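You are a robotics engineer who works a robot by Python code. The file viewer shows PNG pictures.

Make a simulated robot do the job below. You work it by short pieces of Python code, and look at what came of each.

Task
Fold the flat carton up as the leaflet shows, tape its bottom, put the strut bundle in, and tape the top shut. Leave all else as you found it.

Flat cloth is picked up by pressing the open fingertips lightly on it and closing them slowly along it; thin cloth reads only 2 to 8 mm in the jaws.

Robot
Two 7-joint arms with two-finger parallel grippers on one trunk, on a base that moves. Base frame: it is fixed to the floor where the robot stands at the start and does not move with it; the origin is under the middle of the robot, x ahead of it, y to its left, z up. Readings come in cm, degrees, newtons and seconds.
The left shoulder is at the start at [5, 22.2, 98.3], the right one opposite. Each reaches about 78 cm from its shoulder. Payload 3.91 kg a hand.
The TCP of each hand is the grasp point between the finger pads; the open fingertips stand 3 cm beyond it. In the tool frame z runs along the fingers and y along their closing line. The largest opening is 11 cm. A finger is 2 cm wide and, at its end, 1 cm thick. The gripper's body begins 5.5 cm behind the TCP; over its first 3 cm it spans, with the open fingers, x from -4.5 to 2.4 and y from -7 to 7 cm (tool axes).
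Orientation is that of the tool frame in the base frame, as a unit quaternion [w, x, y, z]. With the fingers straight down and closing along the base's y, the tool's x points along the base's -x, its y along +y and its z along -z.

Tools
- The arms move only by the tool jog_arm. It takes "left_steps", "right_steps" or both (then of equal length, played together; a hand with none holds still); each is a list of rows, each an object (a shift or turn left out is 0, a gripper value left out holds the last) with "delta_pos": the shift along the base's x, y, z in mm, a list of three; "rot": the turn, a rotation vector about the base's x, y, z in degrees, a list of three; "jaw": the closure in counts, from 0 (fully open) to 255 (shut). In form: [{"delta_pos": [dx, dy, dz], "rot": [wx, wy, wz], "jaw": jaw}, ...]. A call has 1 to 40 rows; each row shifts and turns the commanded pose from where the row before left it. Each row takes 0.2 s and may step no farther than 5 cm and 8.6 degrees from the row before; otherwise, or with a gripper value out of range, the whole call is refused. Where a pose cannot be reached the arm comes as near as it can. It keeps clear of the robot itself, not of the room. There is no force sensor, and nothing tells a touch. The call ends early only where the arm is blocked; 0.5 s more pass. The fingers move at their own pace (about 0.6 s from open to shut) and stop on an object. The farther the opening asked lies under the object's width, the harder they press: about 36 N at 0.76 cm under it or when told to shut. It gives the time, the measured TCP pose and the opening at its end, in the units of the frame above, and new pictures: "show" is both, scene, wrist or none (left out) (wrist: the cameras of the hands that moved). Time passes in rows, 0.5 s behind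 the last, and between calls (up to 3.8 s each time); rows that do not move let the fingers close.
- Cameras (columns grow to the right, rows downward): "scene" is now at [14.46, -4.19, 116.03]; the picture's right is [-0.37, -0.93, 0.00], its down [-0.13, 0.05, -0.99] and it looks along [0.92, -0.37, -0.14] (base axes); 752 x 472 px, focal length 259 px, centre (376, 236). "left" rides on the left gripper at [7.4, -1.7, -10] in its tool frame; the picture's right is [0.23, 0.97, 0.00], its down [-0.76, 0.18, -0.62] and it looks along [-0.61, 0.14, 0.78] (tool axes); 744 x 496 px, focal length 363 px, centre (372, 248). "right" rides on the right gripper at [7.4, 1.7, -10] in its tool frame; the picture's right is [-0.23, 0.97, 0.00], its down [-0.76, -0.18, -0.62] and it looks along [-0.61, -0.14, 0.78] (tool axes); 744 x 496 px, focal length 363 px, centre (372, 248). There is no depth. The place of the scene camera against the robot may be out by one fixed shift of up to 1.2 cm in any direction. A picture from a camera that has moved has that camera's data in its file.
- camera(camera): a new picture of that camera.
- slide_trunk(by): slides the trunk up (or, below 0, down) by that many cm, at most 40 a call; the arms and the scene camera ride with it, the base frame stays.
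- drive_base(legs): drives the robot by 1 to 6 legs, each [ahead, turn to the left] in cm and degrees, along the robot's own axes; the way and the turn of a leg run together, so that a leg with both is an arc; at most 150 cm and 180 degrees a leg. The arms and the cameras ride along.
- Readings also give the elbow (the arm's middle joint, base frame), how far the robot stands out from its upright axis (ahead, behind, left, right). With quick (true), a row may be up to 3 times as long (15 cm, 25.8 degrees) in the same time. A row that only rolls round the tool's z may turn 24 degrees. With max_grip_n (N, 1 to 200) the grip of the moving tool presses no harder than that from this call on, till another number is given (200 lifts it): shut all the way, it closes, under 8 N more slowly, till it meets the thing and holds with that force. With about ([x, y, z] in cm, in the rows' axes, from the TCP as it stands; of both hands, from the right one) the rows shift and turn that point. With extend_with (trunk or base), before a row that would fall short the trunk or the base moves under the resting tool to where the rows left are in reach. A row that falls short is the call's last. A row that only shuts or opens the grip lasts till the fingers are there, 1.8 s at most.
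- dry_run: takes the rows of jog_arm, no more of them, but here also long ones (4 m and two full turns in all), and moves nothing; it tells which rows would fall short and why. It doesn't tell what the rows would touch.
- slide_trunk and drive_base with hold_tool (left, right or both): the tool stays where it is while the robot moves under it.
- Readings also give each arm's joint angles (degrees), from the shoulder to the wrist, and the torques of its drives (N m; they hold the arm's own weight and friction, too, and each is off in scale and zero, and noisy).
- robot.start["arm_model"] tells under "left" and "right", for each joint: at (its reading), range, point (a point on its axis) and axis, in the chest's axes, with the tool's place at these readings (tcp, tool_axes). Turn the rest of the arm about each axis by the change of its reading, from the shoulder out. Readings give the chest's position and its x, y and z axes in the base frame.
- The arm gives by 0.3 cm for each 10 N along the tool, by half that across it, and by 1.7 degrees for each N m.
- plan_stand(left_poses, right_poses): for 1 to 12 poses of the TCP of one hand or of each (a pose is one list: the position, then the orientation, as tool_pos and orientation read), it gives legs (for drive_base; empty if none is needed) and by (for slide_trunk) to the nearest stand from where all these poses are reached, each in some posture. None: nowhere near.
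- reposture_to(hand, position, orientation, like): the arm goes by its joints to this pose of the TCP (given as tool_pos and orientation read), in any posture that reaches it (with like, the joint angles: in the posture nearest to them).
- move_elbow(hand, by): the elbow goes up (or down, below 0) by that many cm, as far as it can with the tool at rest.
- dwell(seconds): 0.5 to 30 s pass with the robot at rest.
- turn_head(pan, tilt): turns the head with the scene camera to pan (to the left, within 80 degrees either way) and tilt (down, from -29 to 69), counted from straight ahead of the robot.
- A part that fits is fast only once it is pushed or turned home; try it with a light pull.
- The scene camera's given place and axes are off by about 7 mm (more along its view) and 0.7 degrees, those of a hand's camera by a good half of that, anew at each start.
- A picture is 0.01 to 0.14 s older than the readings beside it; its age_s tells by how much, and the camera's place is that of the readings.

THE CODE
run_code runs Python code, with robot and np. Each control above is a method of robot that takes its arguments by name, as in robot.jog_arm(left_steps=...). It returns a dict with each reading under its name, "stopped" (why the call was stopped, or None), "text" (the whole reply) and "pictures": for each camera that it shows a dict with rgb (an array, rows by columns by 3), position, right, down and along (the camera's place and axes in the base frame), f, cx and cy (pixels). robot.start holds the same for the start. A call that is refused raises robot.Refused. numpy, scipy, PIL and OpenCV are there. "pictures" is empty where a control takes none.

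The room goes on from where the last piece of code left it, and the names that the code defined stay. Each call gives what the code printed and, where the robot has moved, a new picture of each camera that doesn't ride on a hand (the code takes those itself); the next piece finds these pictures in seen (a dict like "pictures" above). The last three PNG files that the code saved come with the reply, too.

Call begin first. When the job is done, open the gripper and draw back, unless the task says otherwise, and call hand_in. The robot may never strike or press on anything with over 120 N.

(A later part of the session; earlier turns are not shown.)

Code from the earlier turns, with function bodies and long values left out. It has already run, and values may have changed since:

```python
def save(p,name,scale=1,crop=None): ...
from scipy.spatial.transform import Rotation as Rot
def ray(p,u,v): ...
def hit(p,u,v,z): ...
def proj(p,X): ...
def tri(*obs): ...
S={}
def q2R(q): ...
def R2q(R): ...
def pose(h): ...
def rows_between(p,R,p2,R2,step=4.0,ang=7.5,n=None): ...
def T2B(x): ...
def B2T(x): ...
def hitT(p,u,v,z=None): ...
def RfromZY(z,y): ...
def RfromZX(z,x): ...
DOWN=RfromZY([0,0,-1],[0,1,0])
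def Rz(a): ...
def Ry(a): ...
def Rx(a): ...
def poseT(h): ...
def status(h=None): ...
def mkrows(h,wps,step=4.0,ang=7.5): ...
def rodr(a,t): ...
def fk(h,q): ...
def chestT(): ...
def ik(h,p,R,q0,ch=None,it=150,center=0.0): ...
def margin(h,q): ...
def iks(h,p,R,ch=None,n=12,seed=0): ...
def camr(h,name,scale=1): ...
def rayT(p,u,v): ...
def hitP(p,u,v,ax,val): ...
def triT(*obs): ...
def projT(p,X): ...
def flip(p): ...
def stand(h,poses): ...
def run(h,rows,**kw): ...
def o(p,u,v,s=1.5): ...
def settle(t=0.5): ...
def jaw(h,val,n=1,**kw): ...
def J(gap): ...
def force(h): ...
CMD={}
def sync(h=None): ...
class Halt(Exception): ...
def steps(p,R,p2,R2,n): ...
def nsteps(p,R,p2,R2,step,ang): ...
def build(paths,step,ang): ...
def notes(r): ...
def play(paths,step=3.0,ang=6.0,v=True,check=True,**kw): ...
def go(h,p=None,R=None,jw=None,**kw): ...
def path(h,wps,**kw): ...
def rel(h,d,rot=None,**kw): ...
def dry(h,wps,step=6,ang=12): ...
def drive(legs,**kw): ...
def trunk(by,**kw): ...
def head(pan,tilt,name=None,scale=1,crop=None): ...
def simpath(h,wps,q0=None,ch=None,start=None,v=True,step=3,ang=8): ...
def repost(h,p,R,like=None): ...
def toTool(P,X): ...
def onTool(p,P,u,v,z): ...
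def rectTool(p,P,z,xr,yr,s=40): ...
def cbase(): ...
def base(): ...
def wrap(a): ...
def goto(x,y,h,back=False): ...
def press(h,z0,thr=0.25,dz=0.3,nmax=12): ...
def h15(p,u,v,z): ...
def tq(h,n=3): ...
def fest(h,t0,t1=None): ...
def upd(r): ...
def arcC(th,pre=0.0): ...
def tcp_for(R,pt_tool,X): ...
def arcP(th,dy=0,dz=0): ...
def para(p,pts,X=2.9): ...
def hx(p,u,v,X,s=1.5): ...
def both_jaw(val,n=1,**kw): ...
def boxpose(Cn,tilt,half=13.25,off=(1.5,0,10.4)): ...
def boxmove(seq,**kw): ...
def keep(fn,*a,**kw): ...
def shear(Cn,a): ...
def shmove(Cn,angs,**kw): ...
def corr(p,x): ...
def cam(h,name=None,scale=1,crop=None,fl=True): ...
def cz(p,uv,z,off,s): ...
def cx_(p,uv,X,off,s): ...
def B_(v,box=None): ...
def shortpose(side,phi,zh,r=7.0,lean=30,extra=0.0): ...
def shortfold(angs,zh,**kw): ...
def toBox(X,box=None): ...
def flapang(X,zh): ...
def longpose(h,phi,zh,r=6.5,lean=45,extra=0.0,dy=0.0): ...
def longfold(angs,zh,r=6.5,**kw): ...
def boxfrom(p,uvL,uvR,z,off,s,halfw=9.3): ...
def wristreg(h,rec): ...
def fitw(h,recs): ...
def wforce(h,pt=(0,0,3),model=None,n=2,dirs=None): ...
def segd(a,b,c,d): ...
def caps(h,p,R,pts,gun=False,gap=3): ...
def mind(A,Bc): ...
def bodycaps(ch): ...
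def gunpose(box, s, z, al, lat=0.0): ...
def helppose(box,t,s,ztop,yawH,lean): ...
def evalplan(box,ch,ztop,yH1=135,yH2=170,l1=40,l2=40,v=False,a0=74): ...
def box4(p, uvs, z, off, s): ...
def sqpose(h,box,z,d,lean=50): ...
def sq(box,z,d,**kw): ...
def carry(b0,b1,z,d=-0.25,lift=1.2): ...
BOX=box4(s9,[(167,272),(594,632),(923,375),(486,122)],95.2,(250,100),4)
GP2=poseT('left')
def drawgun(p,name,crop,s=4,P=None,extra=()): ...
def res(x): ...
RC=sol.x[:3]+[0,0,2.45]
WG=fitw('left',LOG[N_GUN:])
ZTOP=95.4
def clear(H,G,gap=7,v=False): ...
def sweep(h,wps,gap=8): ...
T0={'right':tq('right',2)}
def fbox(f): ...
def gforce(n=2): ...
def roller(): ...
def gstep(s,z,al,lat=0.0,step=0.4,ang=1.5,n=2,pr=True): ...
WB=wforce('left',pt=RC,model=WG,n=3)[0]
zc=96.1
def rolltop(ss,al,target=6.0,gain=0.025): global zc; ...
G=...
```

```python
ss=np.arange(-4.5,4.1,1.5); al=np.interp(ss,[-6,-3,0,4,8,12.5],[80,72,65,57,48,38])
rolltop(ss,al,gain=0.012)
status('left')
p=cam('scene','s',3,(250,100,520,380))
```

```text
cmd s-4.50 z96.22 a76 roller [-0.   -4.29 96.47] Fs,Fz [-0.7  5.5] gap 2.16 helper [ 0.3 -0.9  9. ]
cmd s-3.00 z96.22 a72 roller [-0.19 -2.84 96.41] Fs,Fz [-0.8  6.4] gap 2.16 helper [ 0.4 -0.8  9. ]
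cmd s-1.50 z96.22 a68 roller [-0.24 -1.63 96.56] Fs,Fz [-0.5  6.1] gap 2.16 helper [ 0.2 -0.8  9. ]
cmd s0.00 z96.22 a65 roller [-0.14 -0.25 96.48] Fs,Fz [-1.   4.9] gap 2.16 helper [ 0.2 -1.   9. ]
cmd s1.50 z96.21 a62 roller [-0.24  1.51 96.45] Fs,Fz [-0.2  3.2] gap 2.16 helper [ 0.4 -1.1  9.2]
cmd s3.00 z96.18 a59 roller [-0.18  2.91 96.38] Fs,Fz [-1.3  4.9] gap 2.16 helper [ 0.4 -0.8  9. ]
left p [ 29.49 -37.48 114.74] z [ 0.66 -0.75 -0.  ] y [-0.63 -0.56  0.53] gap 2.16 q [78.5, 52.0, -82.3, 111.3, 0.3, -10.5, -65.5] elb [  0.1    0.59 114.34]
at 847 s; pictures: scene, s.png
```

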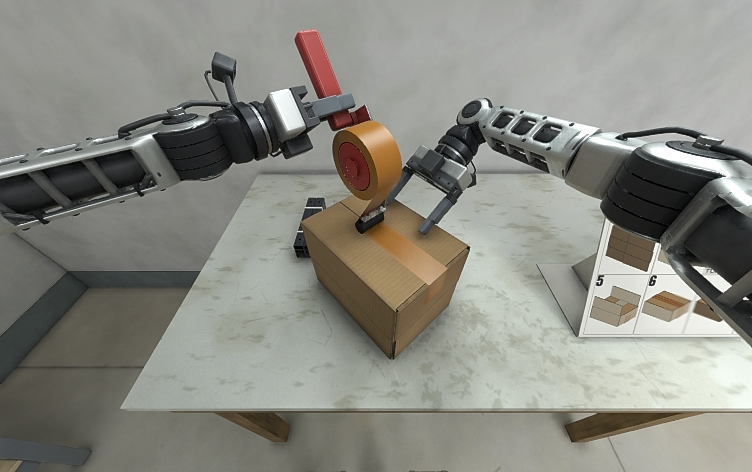

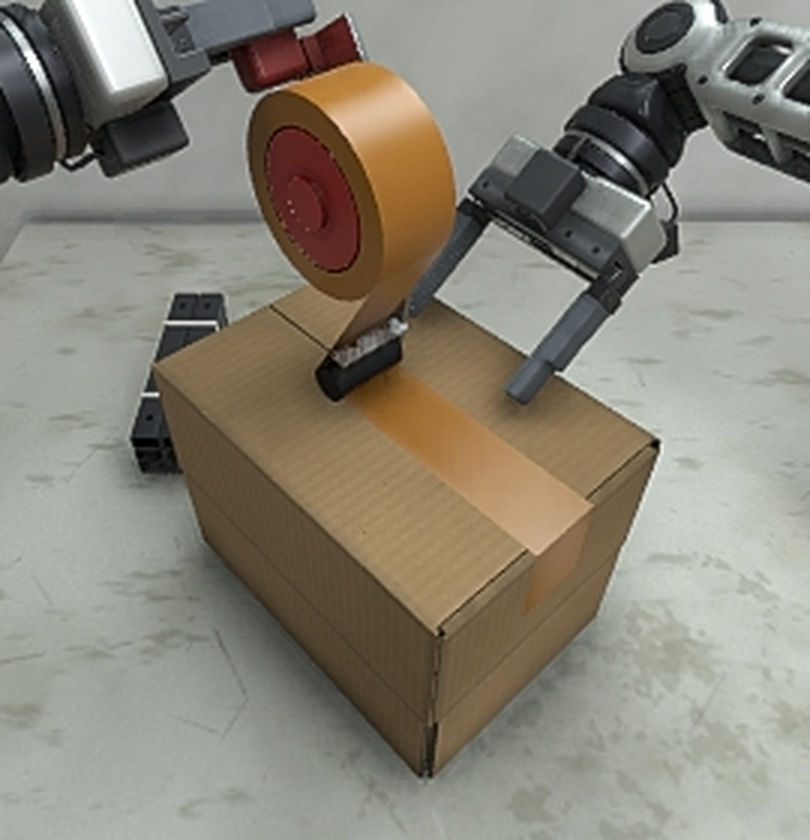

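```python
ss=np.arange(4.5,12.1,1.5); al=np.interp(ss,[-6,-3,0,4,8,12.5],[80,72,65,57,48,38])
rolltop(ss,al,gain=0.008)
status('left')
p=cam('scene','s',3,(230,80,500,380))
p=cam('right','r')
```

```text
cmd s4.50 z96.17 a55 roller [-0.16  4.47 96.43] Fs,Fz [0.2 6.6] gap 2.16 helper [ 0.2 -0.9  9.2]
cmd s6.00 z96.17 a52 roller [-0.2   6.08 96.4 ] Fs,Fz [-0.5  5.3] gap 2.16 helper [ 0.3 -0.9  9.3]
cmd s7.50 z96.16 a49 roller [-0.33  7.57 96.48] Fs,Fz [-0.5  3.9] gap 2.16 helper [ 0.2 -1.   9.2]
cmd s9.00 z96.15 a45 roller [-0.15  9.04 96.4 ] Fs,Fz [0.1 5.3] gap 2.16 helper [ 0.4 -0.9  9.3]
cmd s10.50 z96.14 a42 roller [-0.31 10.44 96.4 ] Fs,Fz [-0.2  5.3] gap 2.16 helper [ 0.5 -0.8  9.3]
cmd s12.00 z96.14 a39 roller [ 0.01 12.09 96.33] Fs,Fz [1.4 6.5] gap 2.16 helper [ 0.4 -0.9  9.3]
left p [ 40.63 -27.63 111.15] z [ 0.67 -0.74  0.  ] y [-0.47 -0.42  0.78] gap 2.16 q [78.2, 47.5, -84.3, 76.5, 6.6, 19.8, -53.0] elb [  1.96  -1.08 113.8 ]
at 862 s; pictures: scene, s.png, r.png
```

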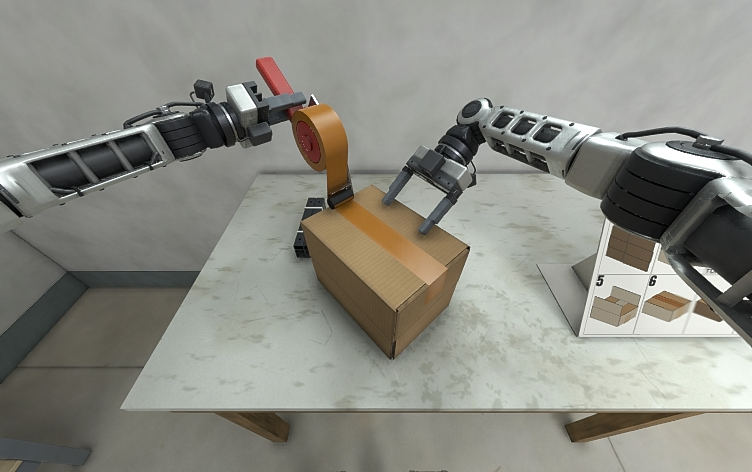

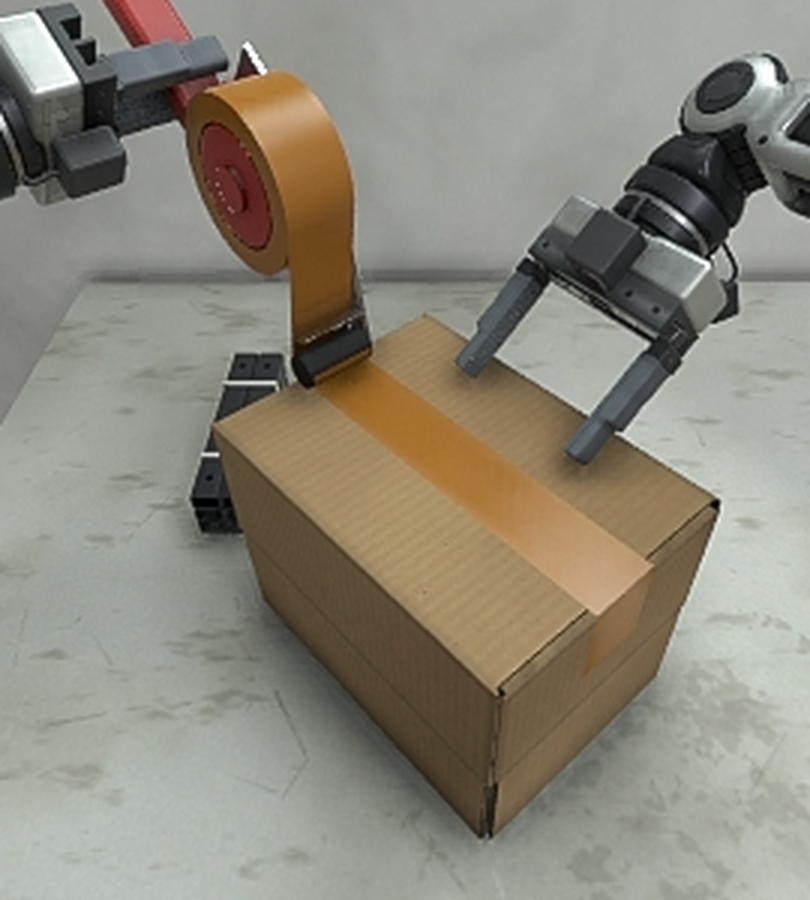

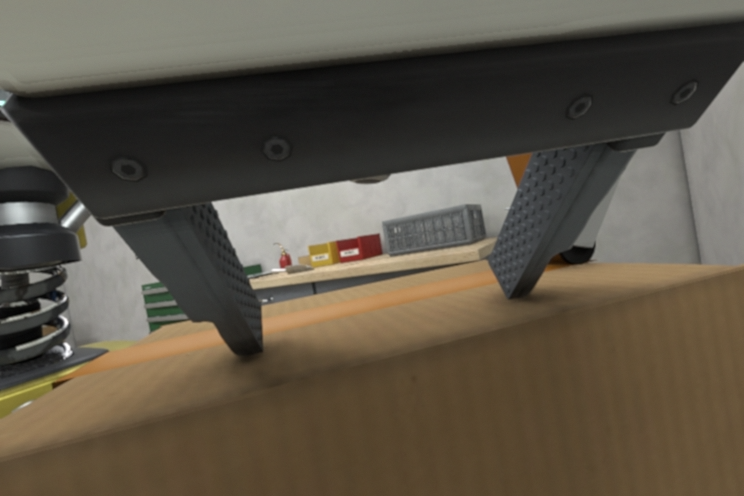

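```python
for s,z,a in [(12.6,96.14,37),(13.1,96.12,36),(13.45,96.05,35),(13.75,95.85,34),(13.95,95.55,33),(14.0,95.2,32),(14.0,94.8,31)]:
    f=gstep(s,z,a,step=0.3)
    if np.linalg.norm(f)>12: break
p=cam('scene','s',3,(230,80,500,380))
```

```text
cmd s12.60 z96.14 a37 roller [-0.15 12.6  96.53] Fs,Fz [-0.6  4.7] gap 2.16 helper [ 0.3 -0.9  9.2]
cmd s13.10 z96.12 a36 roller [-0.3  13.84 95.83] Fs,Fz [2.9 2.9] gap 2.16 helper [ 0.2 -0.8  9.6]
cmd s13.45 z96.05 a35 roller [-0.28 13.87 96.03] Fs,Fz [0.2 0.3] gap 2.16 helper [ 0.2 -1.   9.7]
cmd s13.75 z95.85 a34 roller [-0.11 14.23 95.86] Fs,Fz [0.4 0.4] gap 2.16 helper [ 0.3 -1.1  9.8]
cmd s13.95 z95.55 a33 roller [-0.16 14.31 95.57] Fs,Fz [2.1 2.1] gap 2.16 helper [ 0.1 -0.8  9.7]
cmd s14.00 z95.20 a32 roller [-0.28 14.7  94.95] Fs,Fz [2.9 0.7] gap 2.16 helper [ 0.3 -1.   9.9]
cmd s14.00 z94.80 a31 roller [-0.24 14.53 94.55] Fs,Fz [3.  0.6] gap 2.16 helper [ 0.3 -0.8  9.8]
at 876 s; pictures: scene, s.png
```

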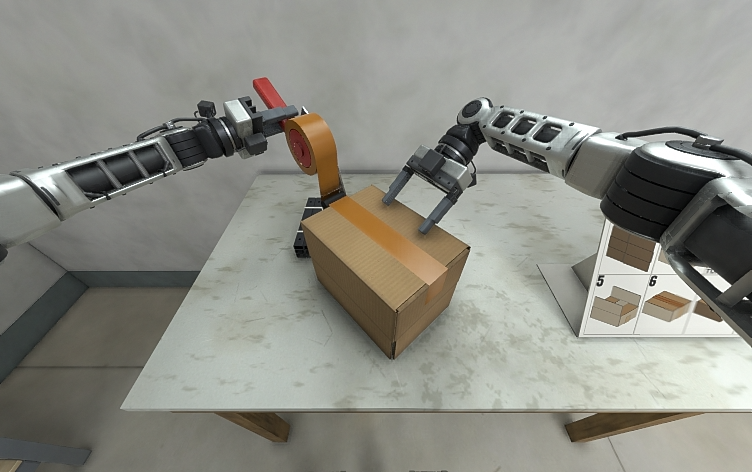

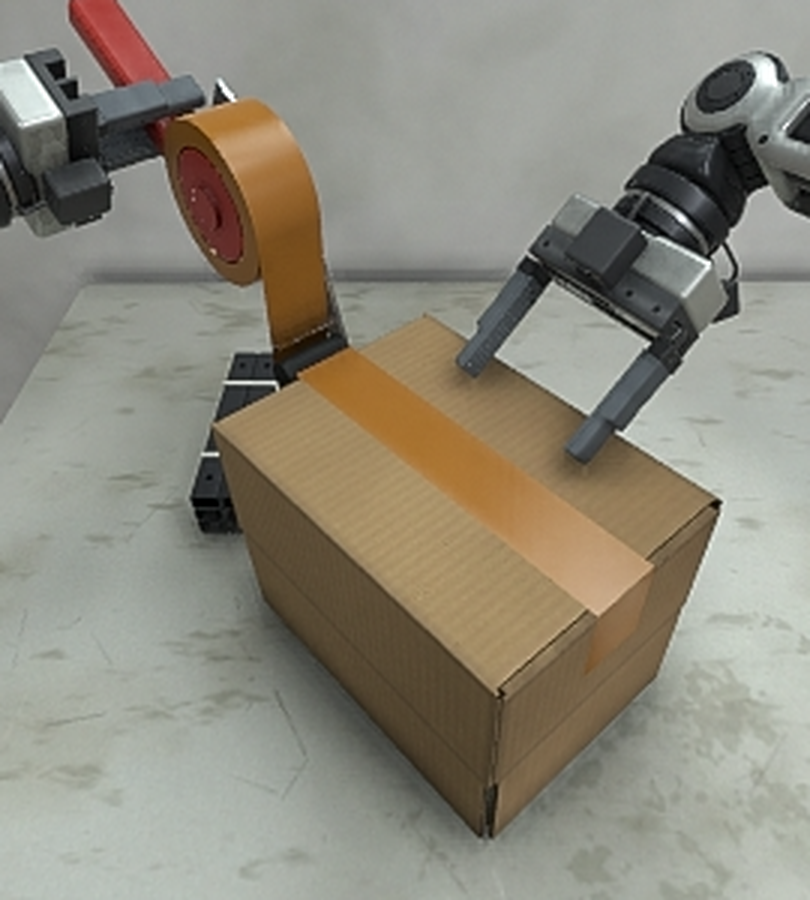

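```python
sc=13.7
for z in [94.7,94.0,93.2,92.4,91.6,90.9,90.3]:
    f=gstep(sc,z,30,step=0.3); sc+=float(np.clip((f[0]-5)*0.06,-0.15,0.2))
    if np.linalg.norm(f)>12: break
print(sc)
p=cam('scene','s',3,(230,80,500,380))
```

```text
cmd s13.70 z94.70 a30 roller [-0.29 14.56 94.31] Fs,Fz [5.1 0.6] gap 2.16 helper [ 0.2 -1.  10. ]
cmd s13.71 z94.00 a30 roller [-0.08 14.48 93.6 ] Fs,Fz [4.8 0.8] gap 2.16 helper [ 0.1 -1.   9.8]
cmd s13.69 z93.20 a30 roller [-0.19 14.45 92.86] Fs,Fz [5.3 0.7] gap 2.16 helper [ 0.3 -1.2 10. ]
cmd s13.71 z92.40 a30 roller [-0.03 14.46 91.87] Fs,Fz [4.8 0.6] gap 2.16 helper [ 0.3 -1.2 10. ]
cmd s13.70 z91.60 a30 roller [-0.18 14.57 91.2 ] Fs,Fz [4.7 0.5] gap 2.16 helper [ 0.3 -1.1 10. ]
cmd s13.68 z90.90 a30 roller [-0.17 14.49 90.6 ] Fs,Fz [4.7 0.6] gap 2.16 helper [ 0.3 -1.1 10. ]
cmd s13.66 z90.30 a30 roller [-0.12 14.47 89.99] Fs,Fz [3.8 0.5] gap 2.16 helper [ 0.3 -1.2  9.9]
13.591499174925797
at 889 s; pictures: scene, s.png
```

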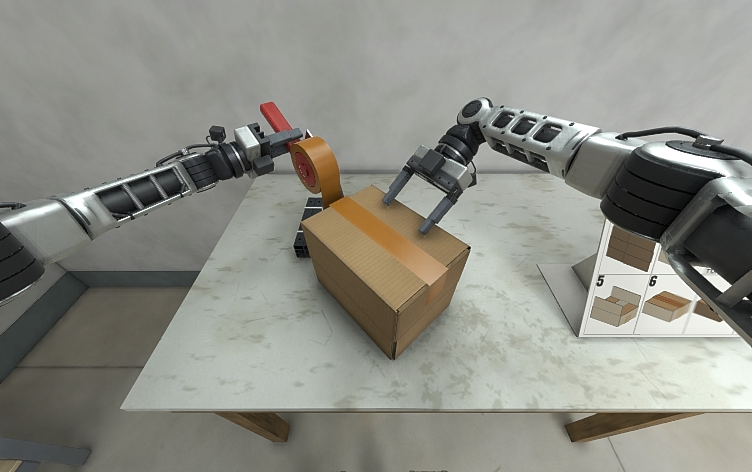

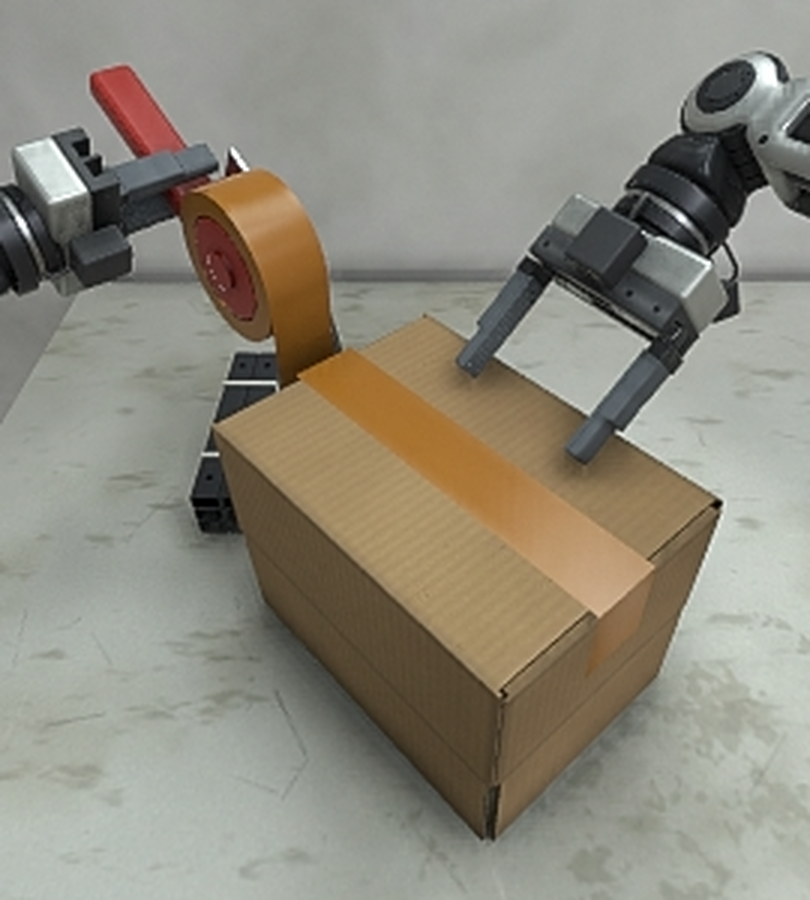

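```python
sc=13.6
for z in [89.7,89.2]:
    f=gstep(sc,z,30,step=0.3)
for a in [34,38,42,45,48,50,52]:
    f=gstep(sc,89.2,a,step=0.3)
    if np.linalg.norm(f)>12: break
p=cam('scene','s',3,(230,80,500,380))
```

```text
cmd s13.60 z89.70 a30 roller [-0.18 14.46 89.42] Fs,Fz [5.  0.9] gap 2.16 helper [ 0.3 -1.2 10. ]
cmd s13.60 z89.20 a30 roller [-0.11 14.46 88.85] Fs,Fz [4.6 0.7] gap 2.16 helper [ 0.4 -0.9  9.9]
cmd s13.60 z89.20 a34 roller [-0.16 14.5  88.73] Fs,Fz [4.4 0.6] gap 2.16 helper [ 0.4 -1.1 10.1]
cmd s13.60 z89.20 a38 roller [-0.03 14.44 88.77] Fs,Fz [3.6 0.5] gap 2.16 helper [ 0.5 -1.  10.1]
cmd s13.60 z89.20 a42 roller [-0.07 14.38 88.88] Fs,Fz [3.6 0.4] gap 2.16 helper [ 0.2 -1.   9.9]
cmd s13.60 z89.20 a45 roller [-0.14 14.38 88.95] Fs,Fz [2.7 0.3] gap 2.16 helper [ 0.4 -1.  10. ]
cmd s13.60 z89.20 a48 roller [-0.25 14.51 89.02] Fs,Fz [5.5 3.2] gap 2.16 helper [ 0.2 -1.1  9.9]
cmd s13.60 z89.20 a50 roller [-0.19 14.57 88.98] Fs,Fz [5.9 4. ] gap 2.16 helper [-0.  -1.3  9.8]
cmd s13.60 z89.20 a52 roller [-0.16 14.47 89.16] Fs,Fz [5.3 4.3] gap 2.16 helper [ 0.5 -1.3 10.1]
at 908 s; pictures: scene, s.png
```

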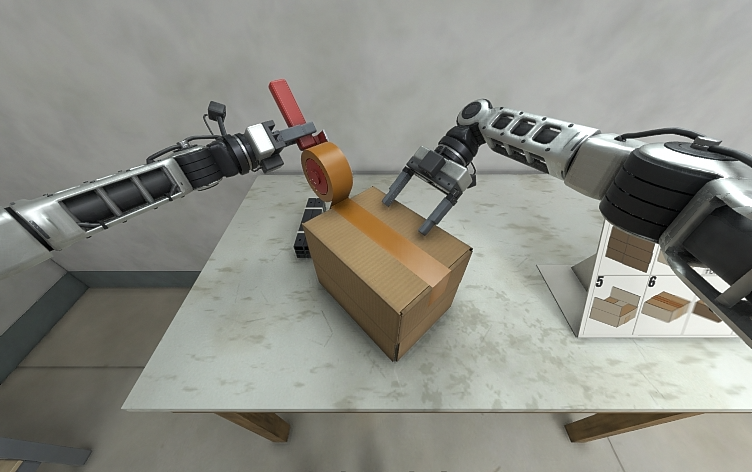

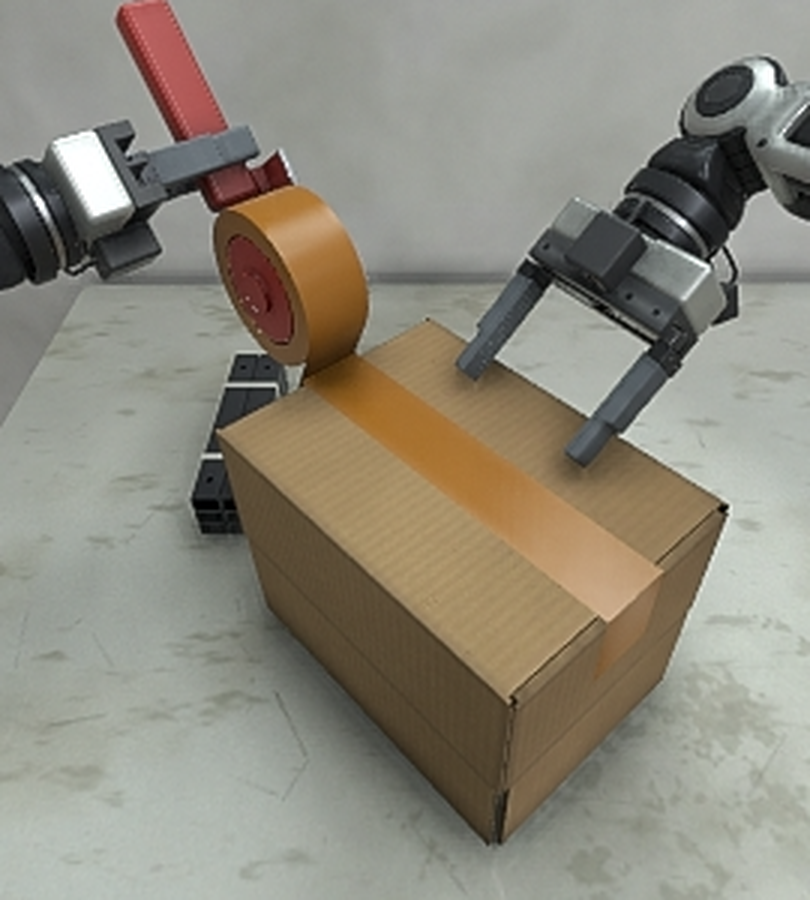

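```python
rel('right',[0,0,-0.25],v=False); settle(); print(fbox(fest('right',T0['right'])))
for a in [54,56,58]:
    f=gstep(sc,89.2,a,step=0.3)
    if np.linalg.norm(f)>14: break
p=cam('scene','s',3,(230,80,500,380))
```

```text
[ 0.4 -1.6 13. ]
cmd s13.60 z89.20 a54 roller [-0.25 14.61 89.32] Fs,Fz [7.6 8. ] gap 2.16 helper [ 0.  -1.4 13. ]
cmd s13.60 z89.20 a56 roller [-0.23 14.78 89.35] Fs,Fz [ 9.7 12. ] gap 2.16 helper [ 0.6 -1.1 13. ]
at 913 s; pictures: scene, s.png
```

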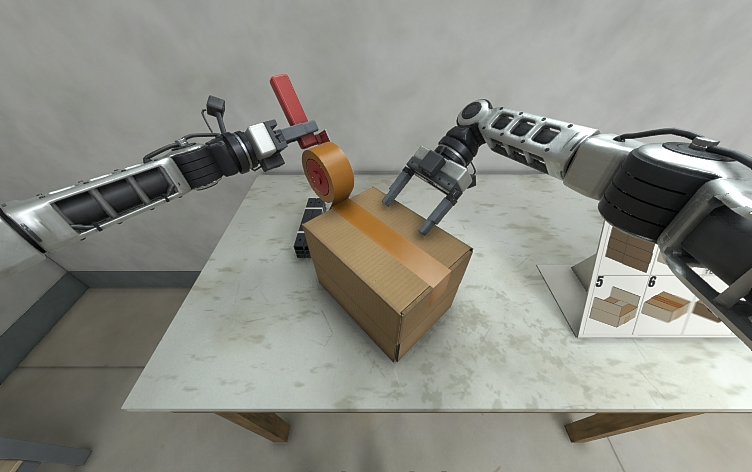

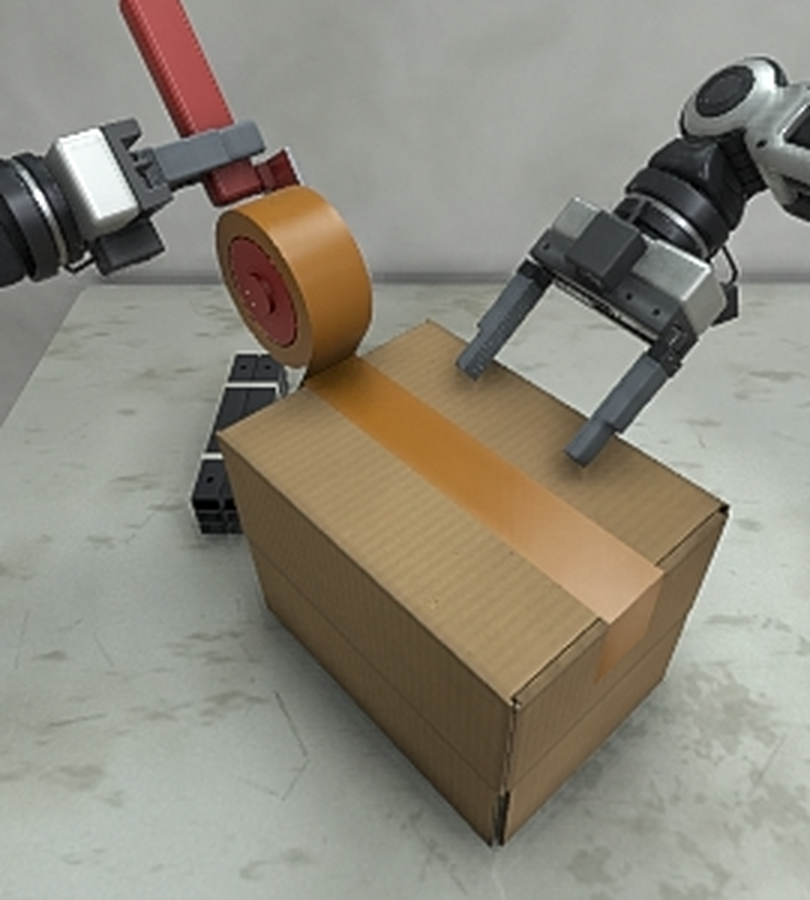

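```python
p=cam('scene','s',3,(230,80,500,380))
b=box4(p,[(220,432),(514,704),(728,509),(430,320)],95.4,(230,80),3)
print(b)
for uv in [(220,432),(514,704),(728,509),(430,320)]:
    print(toBox(hitT(p,230+uv[0]/3,80+uv[1]/3,95.4)))
drawgun(p,'g',(270,100,390,240),7)
d,Jv=wforce('left',pt=RC,model=WG,n=3); print(d-WB, S['left_joint angles'])
```

```text
[ 21.85 -45.42  95.4 ] yaw -47.7 -47.5  L 25.74 W 18.06
{'c': array([ 21.85, -45.42]), 'yaw': np.float64(-47.70306613748922)}
[-9.18 12.14 95.4 ]
[ -8.82 -13.58  95.4 ]
[  9.12 -13.38  95.4 ]
[ 9.   12.39 95.4 ]
[0.18 1.33 0.55] [66.5, 47.8, -74.7, 82.7, 1.9, 15.0, -74.9]
at 914 s; pictures: scene, s.png, g.png
```

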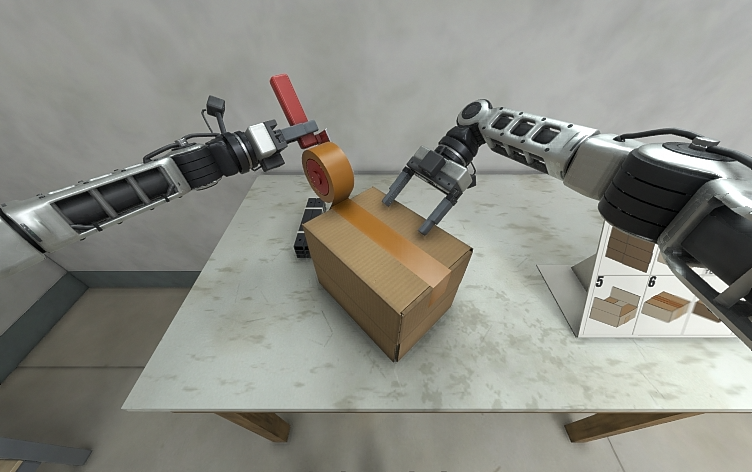

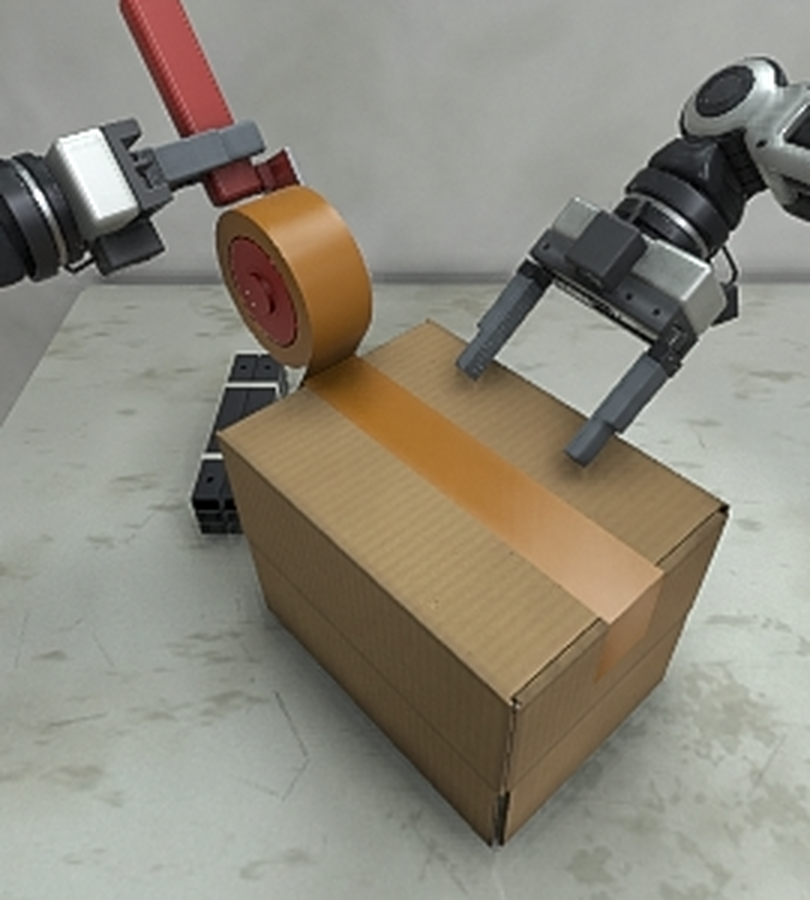

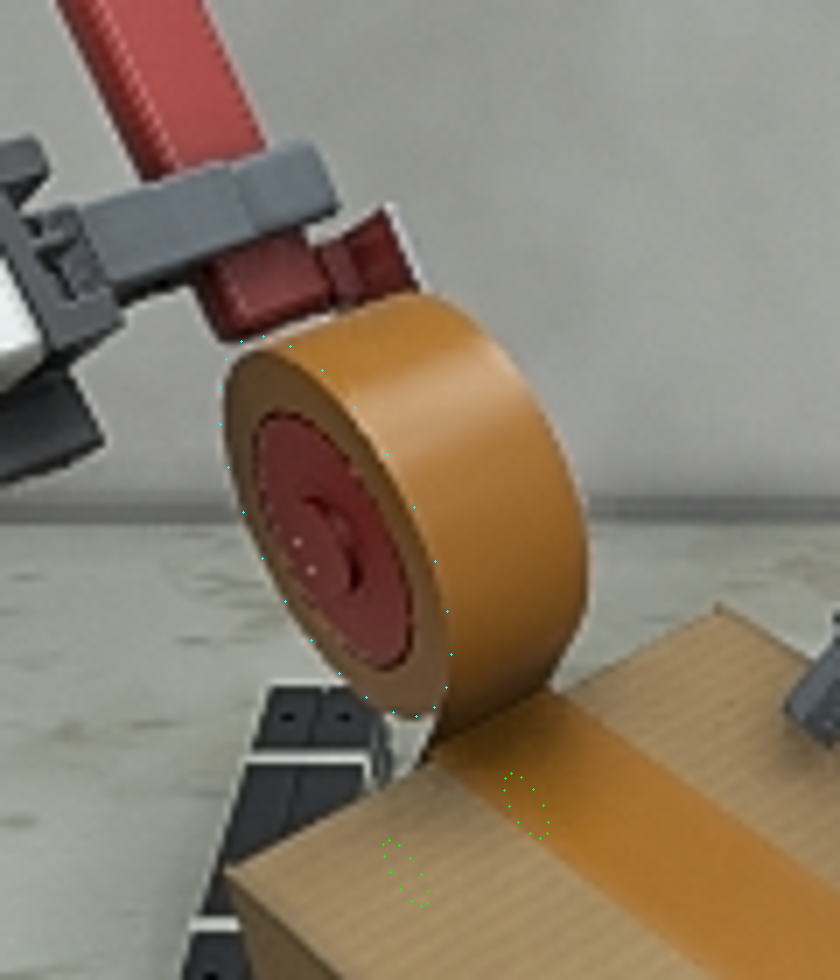

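```python
f=gstep(14.4,89.2,56,step=0.3)
f=gstep(15.2,89.2,56,step=0.3)
rel('right',[0,0,4],v=False); settle()
p=cam('scene','s',3,(230,80,500,380))
# candidate look pose for right camera: from +t side, looking along -t at far wall
def lookpose(h,campos,target,roll=0):
    # tool pose such that the hand camera is at campos and looks at target (camera on the upper side)
    sy=-1.7 if h=='left' else 1.7; al=np.array([-0.61,-0.14*np.sign(sy),0.78]); al/=np.linalg.norm(al)
    d=np.array(target,float)-campos; d/=np.linalg.norm(d)
    R,_=Rot.align_vectors([d,[0,0,1]],[al,[1,0,0]],weights=[1000,1]); R=Rot.from_rotvec(d*np.radians(roll))*R
    return np.array(campos,float)-R.apply([7.4,sy,-10]),R
for cp in [(20,14,104),(22,16,100),(24,18,102)]:
  for roll in (0,-90,90,180):
    P=lookpose('right',B_(cp),B_([0,14,91]),roll)
    q,e,pts=ik('right',*P,S['right_joint angles'],it=100,center=0.3); print(cp,roll,np.round(P[0],1),np.round(toBox(P[0]),1),round(e,1),np.round(q))
```

```text
cmd s14.40 z89.20 a56 roller [-0.22 14.86 89.06] Fs,Fz [0.3 0.8] gap 2.16 helper [ 0.3 -1.6 12.6]
cmd s15.20 z89.20 a56 roller [-0.14 15.51 89.3 ] Fs,Fz [0.3 0.7] gap 2.16 helper [ 0.4 -1.5 13. ]
(20, 14, 104) 0 [ 39.  -42.5  97.4] [ 9.3 14.1 97.4] 49.5 [  12.   36.  -28.   84.  100.  -50. -172.]
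(20, 14, 104) -90 [ 38.8 -42.9  97.2] [ 9.4 13.7 97.2] 18.6 [  84.   -5.  -86.   17.  136. -110.  -20.]
(20, 14, 104) 90 [ 39.3 -42.6  97.1] [ 9.5 14.3 97.1] 4.8 [  67.   11.  -58.   44.   99.  -62. -172.]
(20, 14, 104) 180 [ 39.1 -42.9  96.9] [ 9.7 13.9 96.9] 8.8 [  89.  -10.  -96.   17.  113.  -97. -106.]
(22, 16, 100) 0 [ 40.4 -42.7  95.6] [10.3 15.  95.6] 36.2 [  28.    5.  -16.   67.  104.  -76. -172.]
(22, 16, 100) -90 [ 40.1 -43.   95.4] [10.4 14.6 95.4] 22.0 [  82.   -5.  -86.   17.  137. -110.  -30.]
(22, 16, 100) 90 [ 40.6 -42.6  95.2] [10.4 15.3 95.2] 7.3 [  62.    7.  -42.   39.   92.  -68. -172.]
(22, 16, 100) 180 [ 40.4 -43.   95. ] [10.6 14.9 95. ] 12.0 [  87.   -7.  -92.   17.  118. -100. -113.]
(24, 18, 102) 0 [ 42.7 -43.6  97.1] [12.6 16.2 97.1] 32.4 [  56.   32.  -62.   82.   99.  -19. -172.]
(24, 18, 102) -90 [ 42.5 -44.   96.9] [12.7 15.8 96.9] 24.0 [  86.   -5.  -88.   17.  135. -110.  -34.]
(24, 18, 102) 90 [ 43.  -43.5  96.7] [12.7 16.4 96.7] 13.2 [  76.   -3.  -54.    7.  115.  -80. -172.]
(24, 18, 102) 180 [ 42.8 -43.9  96.5] [12.9 16.  96.5] 13.8 [  89.   -7.  -93.   17.  117. -101. -116.]
at 919 s; pictures: scene, s.png
```

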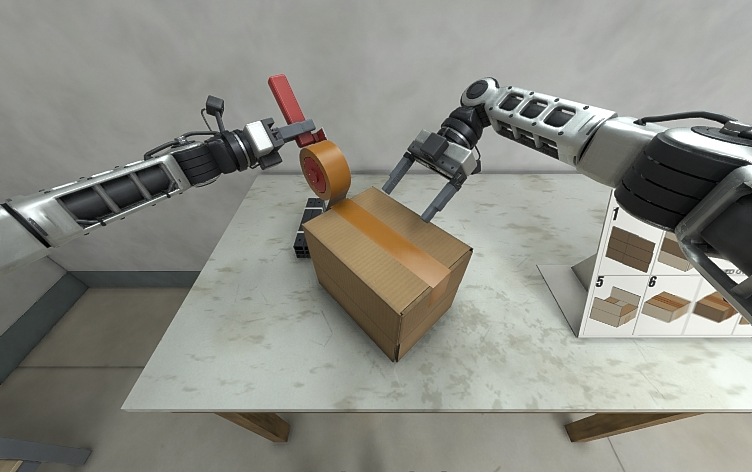

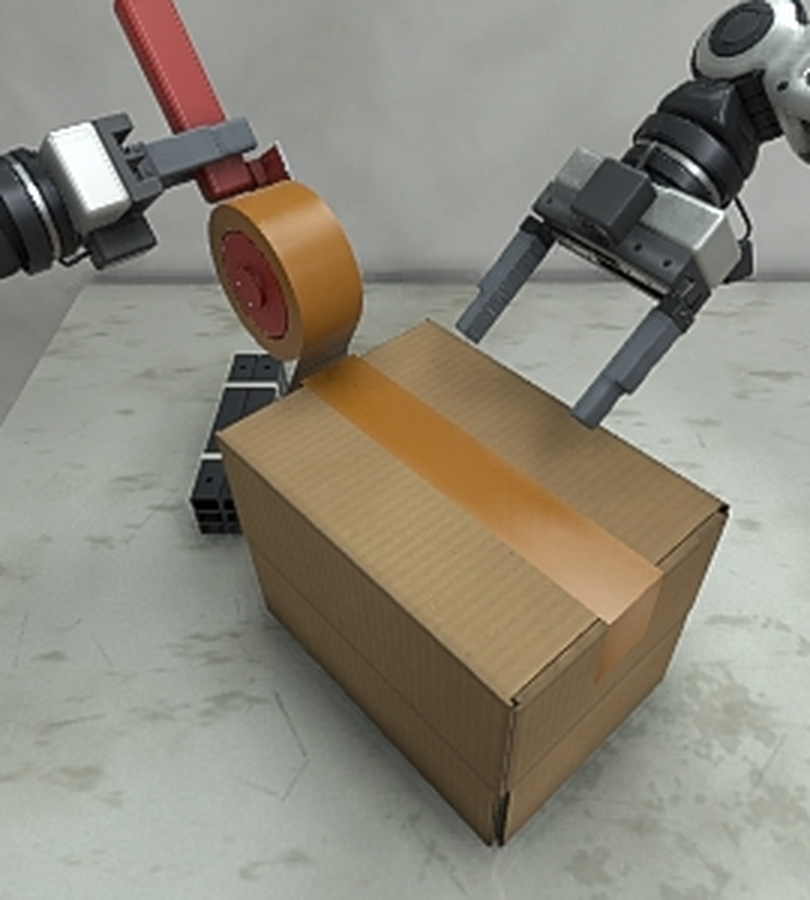

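```python
for s in (16,17,18): f=gstep(s,89.2,56,step=0.4,n=3)
res=[]
q0=S['right_joint angles']
for cp in [(14,17,108),(16,18,105),(12,20,112),(18,16,102)]:
  for tg in [(0,14,91),(0,24,91),(4,30,88),(8,22,85)]:
   for roll in (0,45,90,135,180,-135,-90,-45):
    P=lookpose('right',B_(cp),B_(tg),roll)
    q,e,pts=ik('right',*P,q0,it=60,center=0.3)
    if e<0.3: res.append((cp,tg,roll,P,q)); print(cp,tg,roll,np.round(toBox(P[0]),1),np.round(q))
p=cam('scene','s',3,(230,80,500,380))
```

```text
cmd s16.00 z89.20 a56 roller [-0.23 16.21 89.38] Fs,Fz [0.6 1.2] gap 2.16 helper [ 0.5 -0.2  0.2]
cmd s17.00 z89.20 a56 roller [-0.2  17.27 89.21] Fs,Fz [0.5 0.9] gap 2.16 helper [ 0.4 -0.2  0.2]
cmd s18.00 z89.20 a56 roller [-0.04 18.27 89.27] Fs,Fz [0.2 0.4] gap 2.16 helper [ 0.3 -0.2  0. ]
(14, 17, 108) (0, 24, 91) 90 [ 6.6 21.1 98.7] [  79.   -3.  -77.   37.   83.  -44. -143.]
(14, 17, 108) (4, 30, 88) 45 [ 9.3 23.6 98.4] [  75.   -2.  -82.   35.   90.  -17. -172.]
(14, 17, 108) (8, 22, 85) 90 [11.2 19.8 96.1] [  82.  -14.  -87.   23.   62.  -52. -128.]
(16, 18, 105) (0, 24, 91) 90 [ 7.1 21.7 97. ] [  76.  -11.  -57.   16.   90.  -48. -172.]
(12, 20, 112) (0, 24, 91) 90 [  6.   22.3 101.2] [  85.  -14.  -75.   19.   85.  -51. -161.]
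(12, 20, 112) (4, 30, 88) 45 [  8.5  24.9 101. ] [  82.   -9.  -87.   26.   90.  -28. -172.]
(18, 16, 102) (0, 24, 91) 90 [ 8.2 20.7 95.8] [  70.   -7.  -48.   21.   90.  -47. -172.]
(18, 16, 102) (8, 22, 85) 90 [12.1 19.9 91.6] [  75.  -11.  -76.   15.   82.  -39. -157.]
at 927 s; pictures: scene, s.png
```

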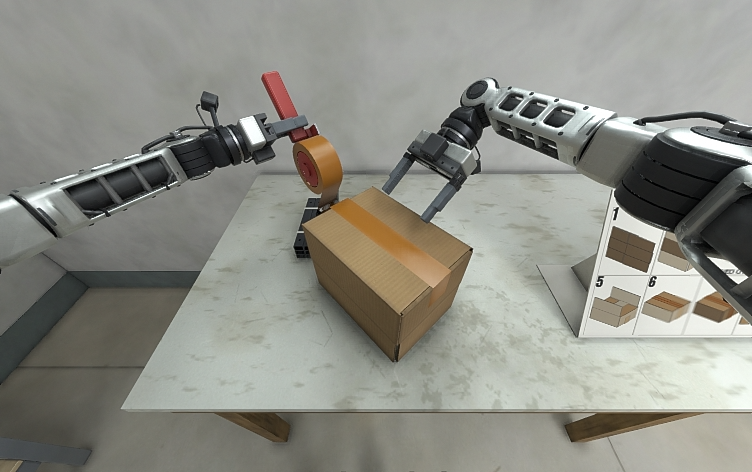

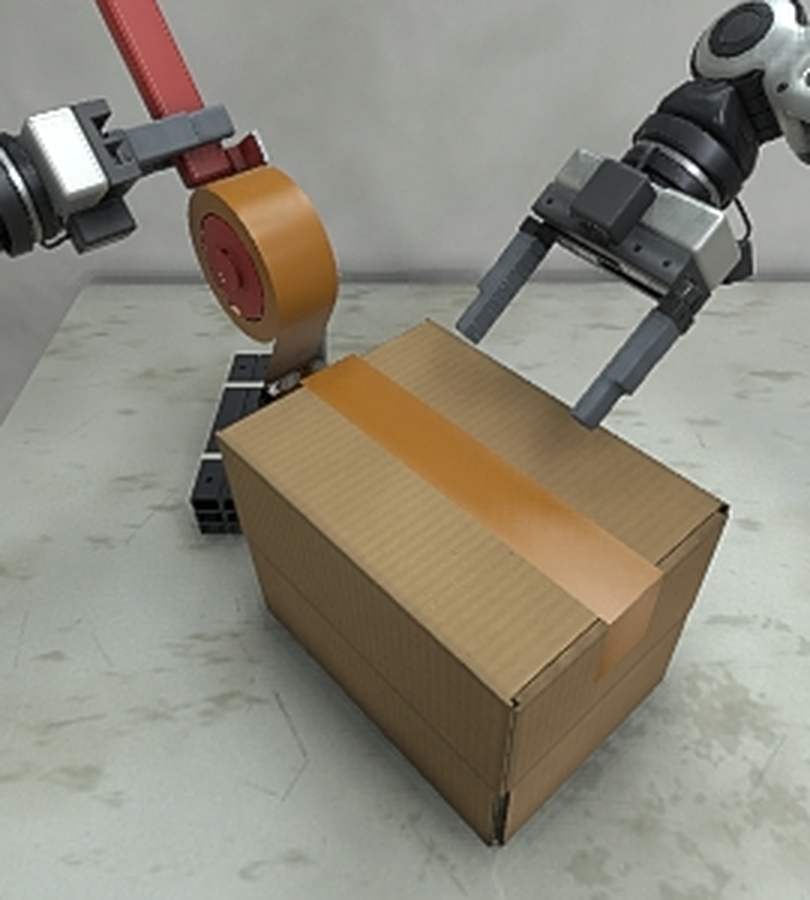

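```python
f=gstep(20,92,56,step=0.4,n=3)
p=cam('scene','s',6,(270,130,400,260))
```

```text
cmd s20.00 z92.00 a56 roller [-0.13 20.3  91.99] Fs,Fz [0.2 0.4] gap 2.16 helper [ 0.5 -0.3  0.3]
at 931 s; pictures: scene, s.png
```

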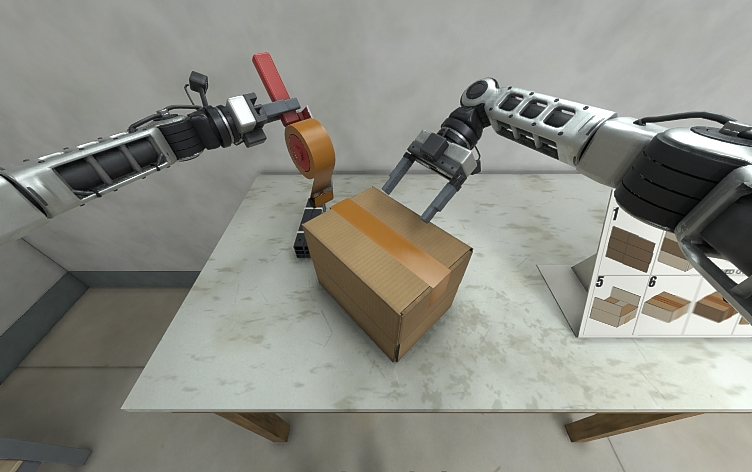

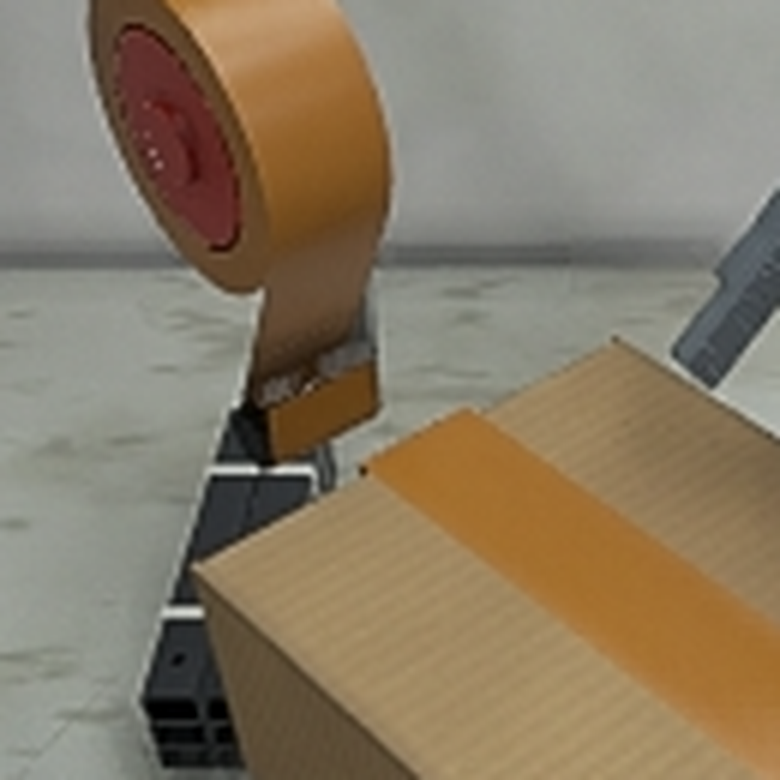

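```python
BOX=b
print(GP2[0], GP2[1].as_rotvec(degrees=True))
print(chestT()[0], S['trunk travel left (down, up)'])
pr,Rr=CMD['right']
wr=[(pr+[0,0,6],Rr),(np.array([18,-66,112.]),Rz(80)*Ry(-45)*DOWN)]
simpath('right',wr); sweep('right',wr)
pl,Rl=CMD['left']
wl=[(pl+[-3,3,4],Rl),(np.array([30,-14,108.]),Rz(-20)*Ry(-30)*Rx(20)*DOWN),(np.array([33,-13.6,100.]),Rz(0.8)*DOWN)]
e,out=simpath('left',wl); sweep('left',wl)
c,Rc=chestT()
for q,er,pp in out[::2]:
    x,M,_,_=fk('left',q); P=Rc@x+c; print(np.round(P,1),'roller',np.round(toBox(P+Rc@M@np.array(RC)),1),np.round(q))
```

```text
[ 36.58 -13.79  79.44] [ -0.73 179.67  -0.39]
[-24.33 -44.11 118.24] [-42.2, 6.0]
[ 27.29 -50.81 107.34] err 0.00 [  83.   17.  -67.   46.  122. -104.  -90.] elb [ 10. -73. 115.]
[ 18. -66. 112.] err 0.00 [ 67.  67. -48. 107. 118. -78. -41.] elb [ -7. -93. 115.]
ik err 0.00 lowest 101.8 other (np.float64(10.8), 'f2', 'roll3') body (np.float64(22.4), 'fore', 'chest') leaf (np.float64(12.7), 'cam', 'left') q [ 67.  67. -48. 107. 118. -78. -41.]
[ 39.84 -22.74 114.07] err 0.00 [ 77.  53. -77.  76.  -8.  26. -56.] elb [ -0.   1. 114.]
[ 30. -14. 108.] err 0.00 [ 86.  57. -75. 104.  59. -85.  30.] elb [ -1.   2. 117.]
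[ 33.  -13.6 100. ] err 0.00 [ 91.  38. -89.  59.  90. -91.  22.] elb [  5.  -5. 119.]
ik err 0.00 lowest 92.4 other (np.float64(7.2), 'roller', 'f2') body (np.float64(23.6), 'fore', 'chest') leaf (np.float64(46.1), 'roller', 'left') q [ 91.  38. -89.  59.  90. -91.  22.]
[ 41.3 -24.2 112.1] roller [-2.  20.5 94. ] [ 76.  49. -79.  72.  -5.  26. -61.]
[ 39.3 -22.3 113.8] roller [-3.5 18.5 96.7] [ 73.  55. -74.  82.  -7.  18. -52.]
[ 38.4 -21.4 113.2] roller [-2.2 15.5 98.7] [ 66.  58. -68.  92.  -2.   3. -47.]
[ 37.4 -20.6 112.5] roller [ -0.5  13.6 101.4] [ 58.  59. -60. 100.   2. -13. -43.]
[ 36.4 -19.7 111.9] roller [  1.1  12.9 104.5] [ 53.  58. -53. 106.   5. -28. -36.]
[ 35.4 -18.8 111.3] roller [  2.5  13.4 107.7] [ 50.  56. -48. 111.   8. -43. -29.]
[ 34.4 -17.9 110.7] roller [  3.5  15.2 110.8] [ 50.  53. -46. 113.  12. -58. -21.]
[ 33.4 -17.1 110.1] roller [  3.9  18.1 113.4] [ 52.  51. -45. 114.  17. -71. -13.]
[ 32.5 -16.2 109.5] roller [  3.6  21.8 115.4] [ 58.  51. -48. 113.  26. -80.  -1.]
[ 31.5 -15.3 108.9] roller [  2.5  26.1 116.5] [ 69.  54. -58. 110.  38. -85.  13.]
[ 30.5 -14.4 108.3] roller [  0.6  30.6 116.6] [ 81.  56. -70. 106.  52. -85.  25.]
[ 30.6 -13.9 106.4] roller [ -0.3  35.1 113.2] [ 90.  54. -80.  97.  66. -85.  30.]
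[ 31.8 -13.8 103.2] roller [ -0.2  39.1 106.5] [ 92.  47. -87.  80.  79. -86.  28.]
[ 33.  -13.6 100. ] roller [-0.6 42.1 99.3] [ 91.  38. -89.  59.  90. -91.  22.]
at 931 s; pictures: none, as the robot has not moved
```

```python
play({'right':wr},step=2.5,ang=6)
wl=[(pl+[-3,3,9],Rl),(np.array([30,-14,112.]),Rz(-20)*Ry(-30)*Rx(20)*DOWN),(np.array([33,-13.6,100.]),Rz(0.8)*DOWN)]
sweep('left',wl)
play({'left':wl},step=2.5,ang=5)
p=cam('scene','s',2)
```

```text
right p [ 17.94 -65.92 111.67] z [ 0.12  0.7  -0.71] y [-0.98  0.18  0.  ] gap 9.51 q [91.1, 72.7, -80.3, 108.0, 125.9, -68.1, -47.8] elb [ -8.63 -94.41 120.07]
ik err 0.00 lowest 92.6 other (np.float64(26.1), 'roller', 'f2') body (np.float64(24.2), 'fore', 'chest') leaf (np.float64(46.5), 'roller', 'left') q [ 89.  38. -89.  59.  89. -90.  22.]
left p [ 32.91 -13.26 100.15] z [-0. -0. -1.] y [-0.01  1.   -0.  ] gap 2.16 q [71.9, 32.7, -48.8, 59.4, 60.0, -107.1, 17.2] elb [  5.63  -6.95 111.68]
at 945 s; pictures: scene, s.png
```

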